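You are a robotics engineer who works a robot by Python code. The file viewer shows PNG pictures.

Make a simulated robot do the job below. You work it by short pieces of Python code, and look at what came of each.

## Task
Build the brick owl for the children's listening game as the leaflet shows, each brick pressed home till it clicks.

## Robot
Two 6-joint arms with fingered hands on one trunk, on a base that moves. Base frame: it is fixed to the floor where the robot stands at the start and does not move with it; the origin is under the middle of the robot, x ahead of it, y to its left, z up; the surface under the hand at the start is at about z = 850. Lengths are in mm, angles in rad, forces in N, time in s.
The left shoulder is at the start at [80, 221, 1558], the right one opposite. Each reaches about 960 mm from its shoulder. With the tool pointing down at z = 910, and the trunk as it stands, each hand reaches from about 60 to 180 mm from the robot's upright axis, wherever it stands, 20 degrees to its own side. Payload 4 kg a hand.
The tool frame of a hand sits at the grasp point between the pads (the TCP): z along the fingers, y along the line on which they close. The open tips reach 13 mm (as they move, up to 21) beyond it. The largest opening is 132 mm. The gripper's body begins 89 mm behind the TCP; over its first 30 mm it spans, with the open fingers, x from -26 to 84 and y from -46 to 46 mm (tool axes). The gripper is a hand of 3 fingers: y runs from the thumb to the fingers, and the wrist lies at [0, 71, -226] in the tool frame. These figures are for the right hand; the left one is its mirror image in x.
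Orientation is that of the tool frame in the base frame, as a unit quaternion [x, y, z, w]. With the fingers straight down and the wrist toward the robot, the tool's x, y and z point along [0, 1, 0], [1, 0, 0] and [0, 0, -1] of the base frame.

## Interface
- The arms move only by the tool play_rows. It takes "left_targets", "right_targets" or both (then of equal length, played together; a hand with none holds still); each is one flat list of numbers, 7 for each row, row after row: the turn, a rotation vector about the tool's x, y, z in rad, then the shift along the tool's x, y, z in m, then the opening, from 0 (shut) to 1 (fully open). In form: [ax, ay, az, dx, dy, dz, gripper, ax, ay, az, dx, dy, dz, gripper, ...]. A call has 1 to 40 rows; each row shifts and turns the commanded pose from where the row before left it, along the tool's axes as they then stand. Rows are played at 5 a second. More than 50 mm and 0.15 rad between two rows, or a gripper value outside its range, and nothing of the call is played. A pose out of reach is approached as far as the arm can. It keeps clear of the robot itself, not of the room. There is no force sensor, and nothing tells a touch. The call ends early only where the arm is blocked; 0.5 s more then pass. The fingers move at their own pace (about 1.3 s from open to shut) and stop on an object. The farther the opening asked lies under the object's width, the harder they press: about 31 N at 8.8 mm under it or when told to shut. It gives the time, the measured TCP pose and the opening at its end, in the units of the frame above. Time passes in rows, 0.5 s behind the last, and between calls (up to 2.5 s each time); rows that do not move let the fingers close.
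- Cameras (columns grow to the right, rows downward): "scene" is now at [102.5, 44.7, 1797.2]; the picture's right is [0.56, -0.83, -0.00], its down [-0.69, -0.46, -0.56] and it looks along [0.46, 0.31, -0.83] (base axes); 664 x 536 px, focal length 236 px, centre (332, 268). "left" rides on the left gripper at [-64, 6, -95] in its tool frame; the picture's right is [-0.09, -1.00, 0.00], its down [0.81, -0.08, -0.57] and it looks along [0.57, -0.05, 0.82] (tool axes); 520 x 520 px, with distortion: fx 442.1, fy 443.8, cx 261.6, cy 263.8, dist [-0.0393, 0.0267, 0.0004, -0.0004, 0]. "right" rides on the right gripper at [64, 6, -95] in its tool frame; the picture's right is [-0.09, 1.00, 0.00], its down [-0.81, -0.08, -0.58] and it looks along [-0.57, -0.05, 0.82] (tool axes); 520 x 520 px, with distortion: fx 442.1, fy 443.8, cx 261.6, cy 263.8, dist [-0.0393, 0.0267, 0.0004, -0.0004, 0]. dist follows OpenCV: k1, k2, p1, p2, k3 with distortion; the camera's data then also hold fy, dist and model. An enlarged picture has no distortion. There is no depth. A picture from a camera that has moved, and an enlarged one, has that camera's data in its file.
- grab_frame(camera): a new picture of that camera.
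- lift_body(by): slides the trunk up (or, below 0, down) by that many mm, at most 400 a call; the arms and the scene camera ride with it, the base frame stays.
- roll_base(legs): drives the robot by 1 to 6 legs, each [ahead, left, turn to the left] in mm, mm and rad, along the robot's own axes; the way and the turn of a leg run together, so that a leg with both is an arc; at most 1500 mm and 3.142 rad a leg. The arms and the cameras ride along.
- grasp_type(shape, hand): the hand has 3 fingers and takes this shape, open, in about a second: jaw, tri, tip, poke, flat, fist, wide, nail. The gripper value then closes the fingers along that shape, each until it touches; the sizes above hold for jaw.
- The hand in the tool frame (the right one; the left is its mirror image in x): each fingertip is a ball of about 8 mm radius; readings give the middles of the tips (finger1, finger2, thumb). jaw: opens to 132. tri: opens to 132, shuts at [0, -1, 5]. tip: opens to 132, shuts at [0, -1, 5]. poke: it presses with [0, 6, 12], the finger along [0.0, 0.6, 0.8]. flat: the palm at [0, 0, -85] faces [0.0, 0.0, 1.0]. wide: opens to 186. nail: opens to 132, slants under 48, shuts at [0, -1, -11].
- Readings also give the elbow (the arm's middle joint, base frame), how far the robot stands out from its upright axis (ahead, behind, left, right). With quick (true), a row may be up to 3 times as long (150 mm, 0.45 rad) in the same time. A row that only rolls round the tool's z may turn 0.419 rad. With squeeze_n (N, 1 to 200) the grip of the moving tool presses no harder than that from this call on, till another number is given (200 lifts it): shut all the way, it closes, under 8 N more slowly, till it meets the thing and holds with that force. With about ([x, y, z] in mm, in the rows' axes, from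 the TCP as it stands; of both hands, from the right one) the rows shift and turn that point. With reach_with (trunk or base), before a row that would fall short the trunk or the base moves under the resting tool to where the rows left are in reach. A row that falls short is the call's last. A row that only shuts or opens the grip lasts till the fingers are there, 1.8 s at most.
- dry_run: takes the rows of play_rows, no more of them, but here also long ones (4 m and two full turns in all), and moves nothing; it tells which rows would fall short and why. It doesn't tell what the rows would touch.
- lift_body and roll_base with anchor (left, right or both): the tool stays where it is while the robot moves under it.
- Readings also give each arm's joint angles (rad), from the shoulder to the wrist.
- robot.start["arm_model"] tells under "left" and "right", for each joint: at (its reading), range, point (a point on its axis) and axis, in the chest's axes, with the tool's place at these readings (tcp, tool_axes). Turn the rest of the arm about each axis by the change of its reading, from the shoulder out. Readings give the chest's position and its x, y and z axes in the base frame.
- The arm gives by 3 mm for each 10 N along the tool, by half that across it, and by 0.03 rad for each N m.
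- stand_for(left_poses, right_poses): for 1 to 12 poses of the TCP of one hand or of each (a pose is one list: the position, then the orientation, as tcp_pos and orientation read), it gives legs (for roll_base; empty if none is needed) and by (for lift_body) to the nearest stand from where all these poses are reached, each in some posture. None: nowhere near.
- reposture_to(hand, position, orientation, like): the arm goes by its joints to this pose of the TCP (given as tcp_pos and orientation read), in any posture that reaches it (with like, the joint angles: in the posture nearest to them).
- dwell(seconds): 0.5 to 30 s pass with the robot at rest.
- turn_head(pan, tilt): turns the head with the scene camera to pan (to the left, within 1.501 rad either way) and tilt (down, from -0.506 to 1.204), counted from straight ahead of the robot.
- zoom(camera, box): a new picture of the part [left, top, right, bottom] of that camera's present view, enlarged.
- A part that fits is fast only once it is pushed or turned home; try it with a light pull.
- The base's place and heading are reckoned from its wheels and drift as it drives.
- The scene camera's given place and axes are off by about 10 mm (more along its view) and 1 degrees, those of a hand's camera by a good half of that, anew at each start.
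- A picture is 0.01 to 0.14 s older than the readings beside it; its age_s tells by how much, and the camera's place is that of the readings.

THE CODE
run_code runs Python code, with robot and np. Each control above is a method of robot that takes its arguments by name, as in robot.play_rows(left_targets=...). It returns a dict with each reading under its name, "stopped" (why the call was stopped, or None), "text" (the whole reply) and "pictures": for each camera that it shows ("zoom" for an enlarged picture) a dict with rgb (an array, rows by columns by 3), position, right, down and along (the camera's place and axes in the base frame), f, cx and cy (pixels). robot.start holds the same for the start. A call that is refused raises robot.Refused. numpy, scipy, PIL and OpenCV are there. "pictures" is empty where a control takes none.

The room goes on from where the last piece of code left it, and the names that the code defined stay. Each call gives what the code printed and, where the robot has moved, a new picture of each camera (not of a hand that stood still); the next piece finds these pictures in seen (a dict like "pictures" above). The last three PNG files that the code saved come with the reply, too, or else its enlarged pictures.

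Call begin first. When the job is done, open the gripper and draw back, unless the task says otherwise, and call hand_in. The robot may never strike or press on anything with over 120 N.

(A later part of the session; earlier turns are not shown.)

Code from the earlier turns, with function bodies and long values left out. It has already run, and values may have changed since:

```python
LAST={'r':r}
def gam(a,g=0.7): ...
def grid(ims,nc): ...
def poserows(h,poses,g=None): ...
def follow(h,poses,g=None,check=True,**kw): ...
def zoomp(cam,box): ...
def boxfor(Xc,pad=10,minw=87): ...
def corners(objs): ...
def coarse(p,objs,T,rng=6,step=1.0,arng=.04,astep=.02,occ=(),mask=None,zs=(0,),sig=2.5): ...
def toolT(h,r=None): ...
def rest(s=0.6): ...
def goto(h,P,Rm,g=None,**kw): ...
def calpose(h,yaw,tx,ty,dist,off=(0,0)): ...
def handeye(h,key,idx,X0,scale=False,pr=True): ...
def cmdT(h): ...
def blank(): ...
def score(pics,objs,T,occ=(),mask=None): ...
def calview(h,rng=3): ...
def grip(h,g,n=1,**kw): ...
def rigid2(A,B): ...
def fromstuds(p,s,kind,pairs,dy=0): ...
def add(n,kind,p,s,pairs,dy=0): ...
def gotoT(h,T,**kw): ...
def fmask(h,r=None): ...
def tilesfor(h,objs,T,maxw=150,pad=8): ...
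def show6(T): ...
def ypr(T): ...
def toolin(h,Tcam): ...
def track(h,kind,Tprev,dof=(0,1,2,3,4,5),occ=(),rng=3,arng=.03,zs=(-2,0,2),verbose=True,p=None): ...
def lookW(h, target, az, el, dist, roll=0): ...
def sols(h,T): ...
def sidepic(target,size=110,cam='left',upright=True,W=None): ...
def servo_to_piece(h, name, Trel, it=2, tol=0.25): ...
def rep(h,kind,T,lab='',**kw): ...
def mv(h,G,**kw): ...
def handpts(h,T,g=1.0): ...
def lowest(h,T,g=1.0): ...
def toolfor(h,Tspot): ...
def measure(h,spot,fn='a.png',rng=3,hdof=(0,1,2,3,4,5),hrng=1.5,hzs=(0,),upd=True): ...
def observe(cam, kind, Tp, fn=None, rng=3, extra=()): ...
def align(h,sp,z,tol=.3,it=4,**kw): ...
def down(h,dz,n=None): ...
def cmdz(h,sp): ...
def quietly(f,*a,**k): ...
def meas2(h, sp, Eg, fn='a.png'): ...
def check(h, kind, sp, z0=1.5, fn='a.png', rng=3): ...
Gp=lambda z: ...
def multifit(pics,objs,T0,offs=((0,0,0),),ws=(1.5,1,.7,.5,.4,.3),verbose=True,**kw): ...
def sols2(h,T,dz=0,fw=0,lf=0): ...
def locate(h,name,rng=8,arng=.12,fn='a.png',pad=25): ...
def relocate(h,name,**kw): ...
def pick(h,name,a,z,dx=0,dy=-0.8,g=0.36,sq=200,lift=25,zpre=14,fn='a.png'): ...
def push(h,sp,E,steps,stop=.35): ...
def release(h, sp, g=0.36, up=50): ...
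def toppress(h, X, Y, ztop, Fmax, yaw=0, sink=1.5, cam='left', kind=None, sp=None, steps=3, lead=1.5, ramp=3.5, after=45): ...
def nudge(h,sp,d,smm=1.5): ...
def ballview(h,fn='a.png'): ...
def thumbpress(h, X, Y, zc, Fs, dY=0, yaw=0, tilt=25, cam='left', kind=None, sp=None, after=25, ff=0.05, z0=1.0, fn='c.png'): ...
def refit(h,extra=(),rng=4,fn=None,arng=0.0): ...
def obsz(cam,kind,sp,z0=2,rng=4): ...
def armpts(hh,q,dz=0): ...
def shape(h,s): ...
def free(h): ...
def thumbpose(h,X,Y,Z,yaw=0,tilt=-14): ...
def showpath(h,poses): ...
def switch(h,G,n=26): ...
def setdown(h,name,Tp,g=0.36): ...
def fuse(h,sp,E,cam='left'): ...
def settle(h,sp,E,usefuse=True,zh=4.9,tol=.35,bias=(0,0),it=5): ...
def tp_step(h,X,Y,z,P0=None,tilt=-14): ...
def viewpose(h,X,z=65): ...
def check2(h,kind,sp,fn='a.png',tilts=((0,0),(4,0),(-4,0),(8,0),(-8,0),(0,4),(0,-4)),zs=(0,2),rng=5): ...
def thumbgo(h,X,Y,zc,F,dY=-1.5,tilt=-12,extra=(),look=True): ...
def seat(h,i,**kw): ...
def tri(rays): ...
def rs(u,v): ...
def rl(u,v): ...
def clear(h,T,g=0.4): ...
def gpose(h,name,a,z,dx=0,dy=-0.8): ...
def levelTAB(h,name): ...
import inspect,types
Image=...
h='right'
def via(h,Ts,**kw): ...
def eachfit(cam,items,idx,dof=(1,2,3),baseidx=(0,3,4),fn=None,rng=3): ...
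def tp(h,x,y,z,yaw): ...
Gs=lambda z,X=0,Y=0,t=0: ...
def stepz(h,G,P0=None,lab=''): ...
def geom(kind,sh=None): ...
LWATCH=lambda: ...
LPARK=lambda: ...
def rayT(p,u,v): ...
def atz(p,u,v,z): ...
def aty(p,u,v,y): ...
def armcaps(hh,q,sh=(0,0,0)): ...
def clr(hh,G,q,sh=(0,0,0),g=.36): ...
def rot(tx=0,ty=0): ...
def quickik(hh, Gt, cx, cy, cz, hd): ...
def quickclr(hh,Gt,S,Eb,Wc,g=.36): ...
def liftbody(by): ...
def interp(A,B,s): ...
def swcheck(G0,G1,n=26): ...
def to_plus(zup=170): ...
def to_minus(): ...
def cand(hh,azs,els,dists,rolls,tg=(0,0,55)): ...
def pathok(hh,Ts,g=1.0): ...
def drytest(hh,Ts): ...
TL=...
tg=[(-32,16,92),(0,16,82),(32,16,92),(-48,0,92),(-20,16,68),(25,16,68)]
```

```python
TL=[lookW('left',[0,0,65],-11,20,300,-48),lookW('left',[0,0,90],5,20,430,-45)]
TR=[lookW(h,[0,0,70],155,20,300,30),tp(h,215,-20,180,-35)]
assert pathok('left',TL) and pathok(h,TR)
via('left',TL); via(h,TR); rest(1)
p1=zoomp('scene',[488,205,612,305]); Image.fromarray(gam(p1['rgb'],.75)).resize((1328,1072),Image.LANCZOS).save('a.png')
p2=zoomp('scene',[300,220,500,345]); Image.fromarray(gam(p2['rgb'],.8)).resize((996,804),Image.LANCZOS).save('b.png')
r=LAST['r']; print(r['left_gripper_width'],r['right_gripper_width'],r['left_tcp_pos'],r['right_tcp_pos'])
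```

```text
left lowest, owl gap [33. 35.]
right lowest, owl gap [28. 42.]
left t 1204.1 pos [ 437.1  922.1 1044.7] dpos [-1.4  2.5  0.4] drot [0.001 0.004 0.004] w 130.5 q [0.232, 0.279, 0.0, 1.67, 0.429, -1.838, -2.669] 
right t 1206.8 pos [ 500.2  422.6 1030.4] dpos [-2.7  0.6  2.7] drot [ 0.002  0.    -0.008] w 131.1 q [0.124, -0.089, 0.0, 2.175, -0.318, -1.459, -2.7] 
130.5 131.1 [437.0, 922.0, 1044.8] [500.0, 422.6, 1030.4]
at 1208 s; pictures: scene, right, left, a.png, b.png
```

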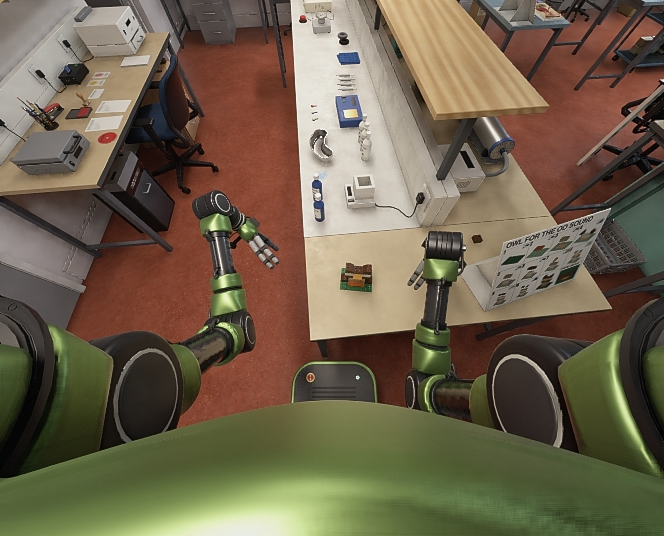

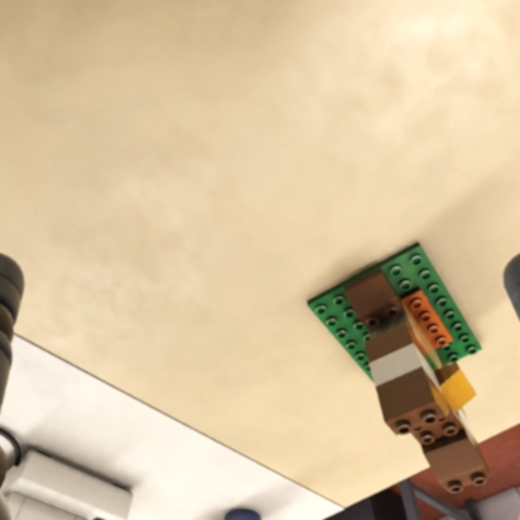

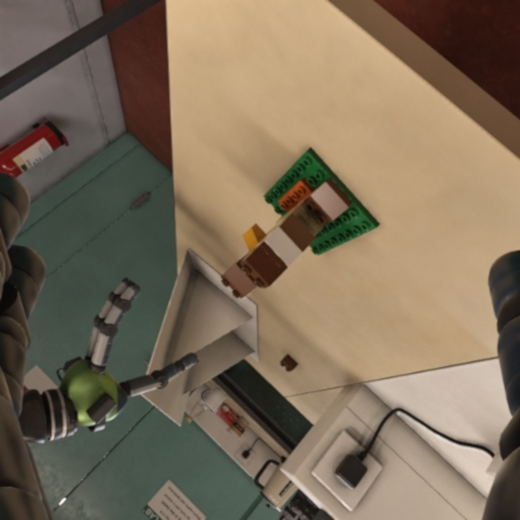

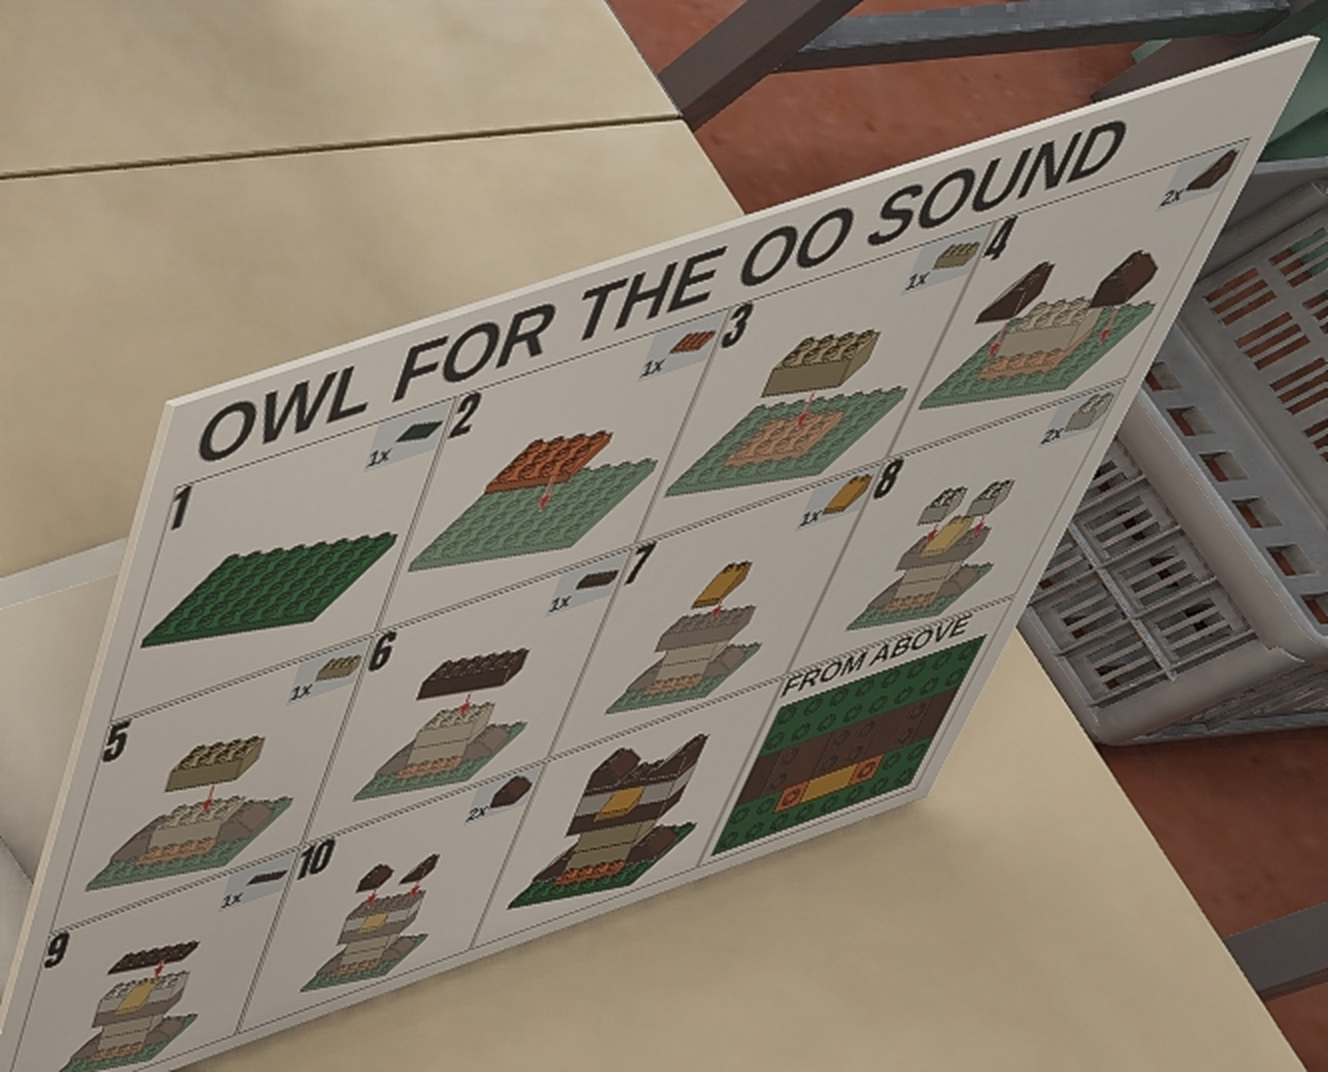

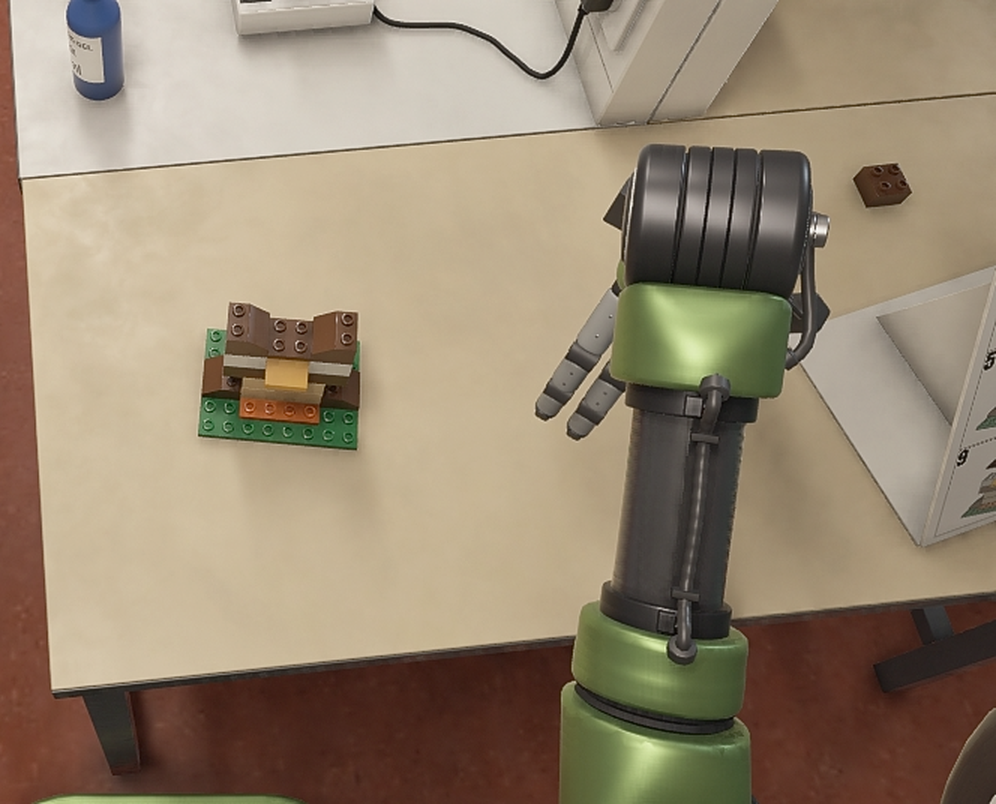

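Request:
hand_in()

```text
Handed in.
```

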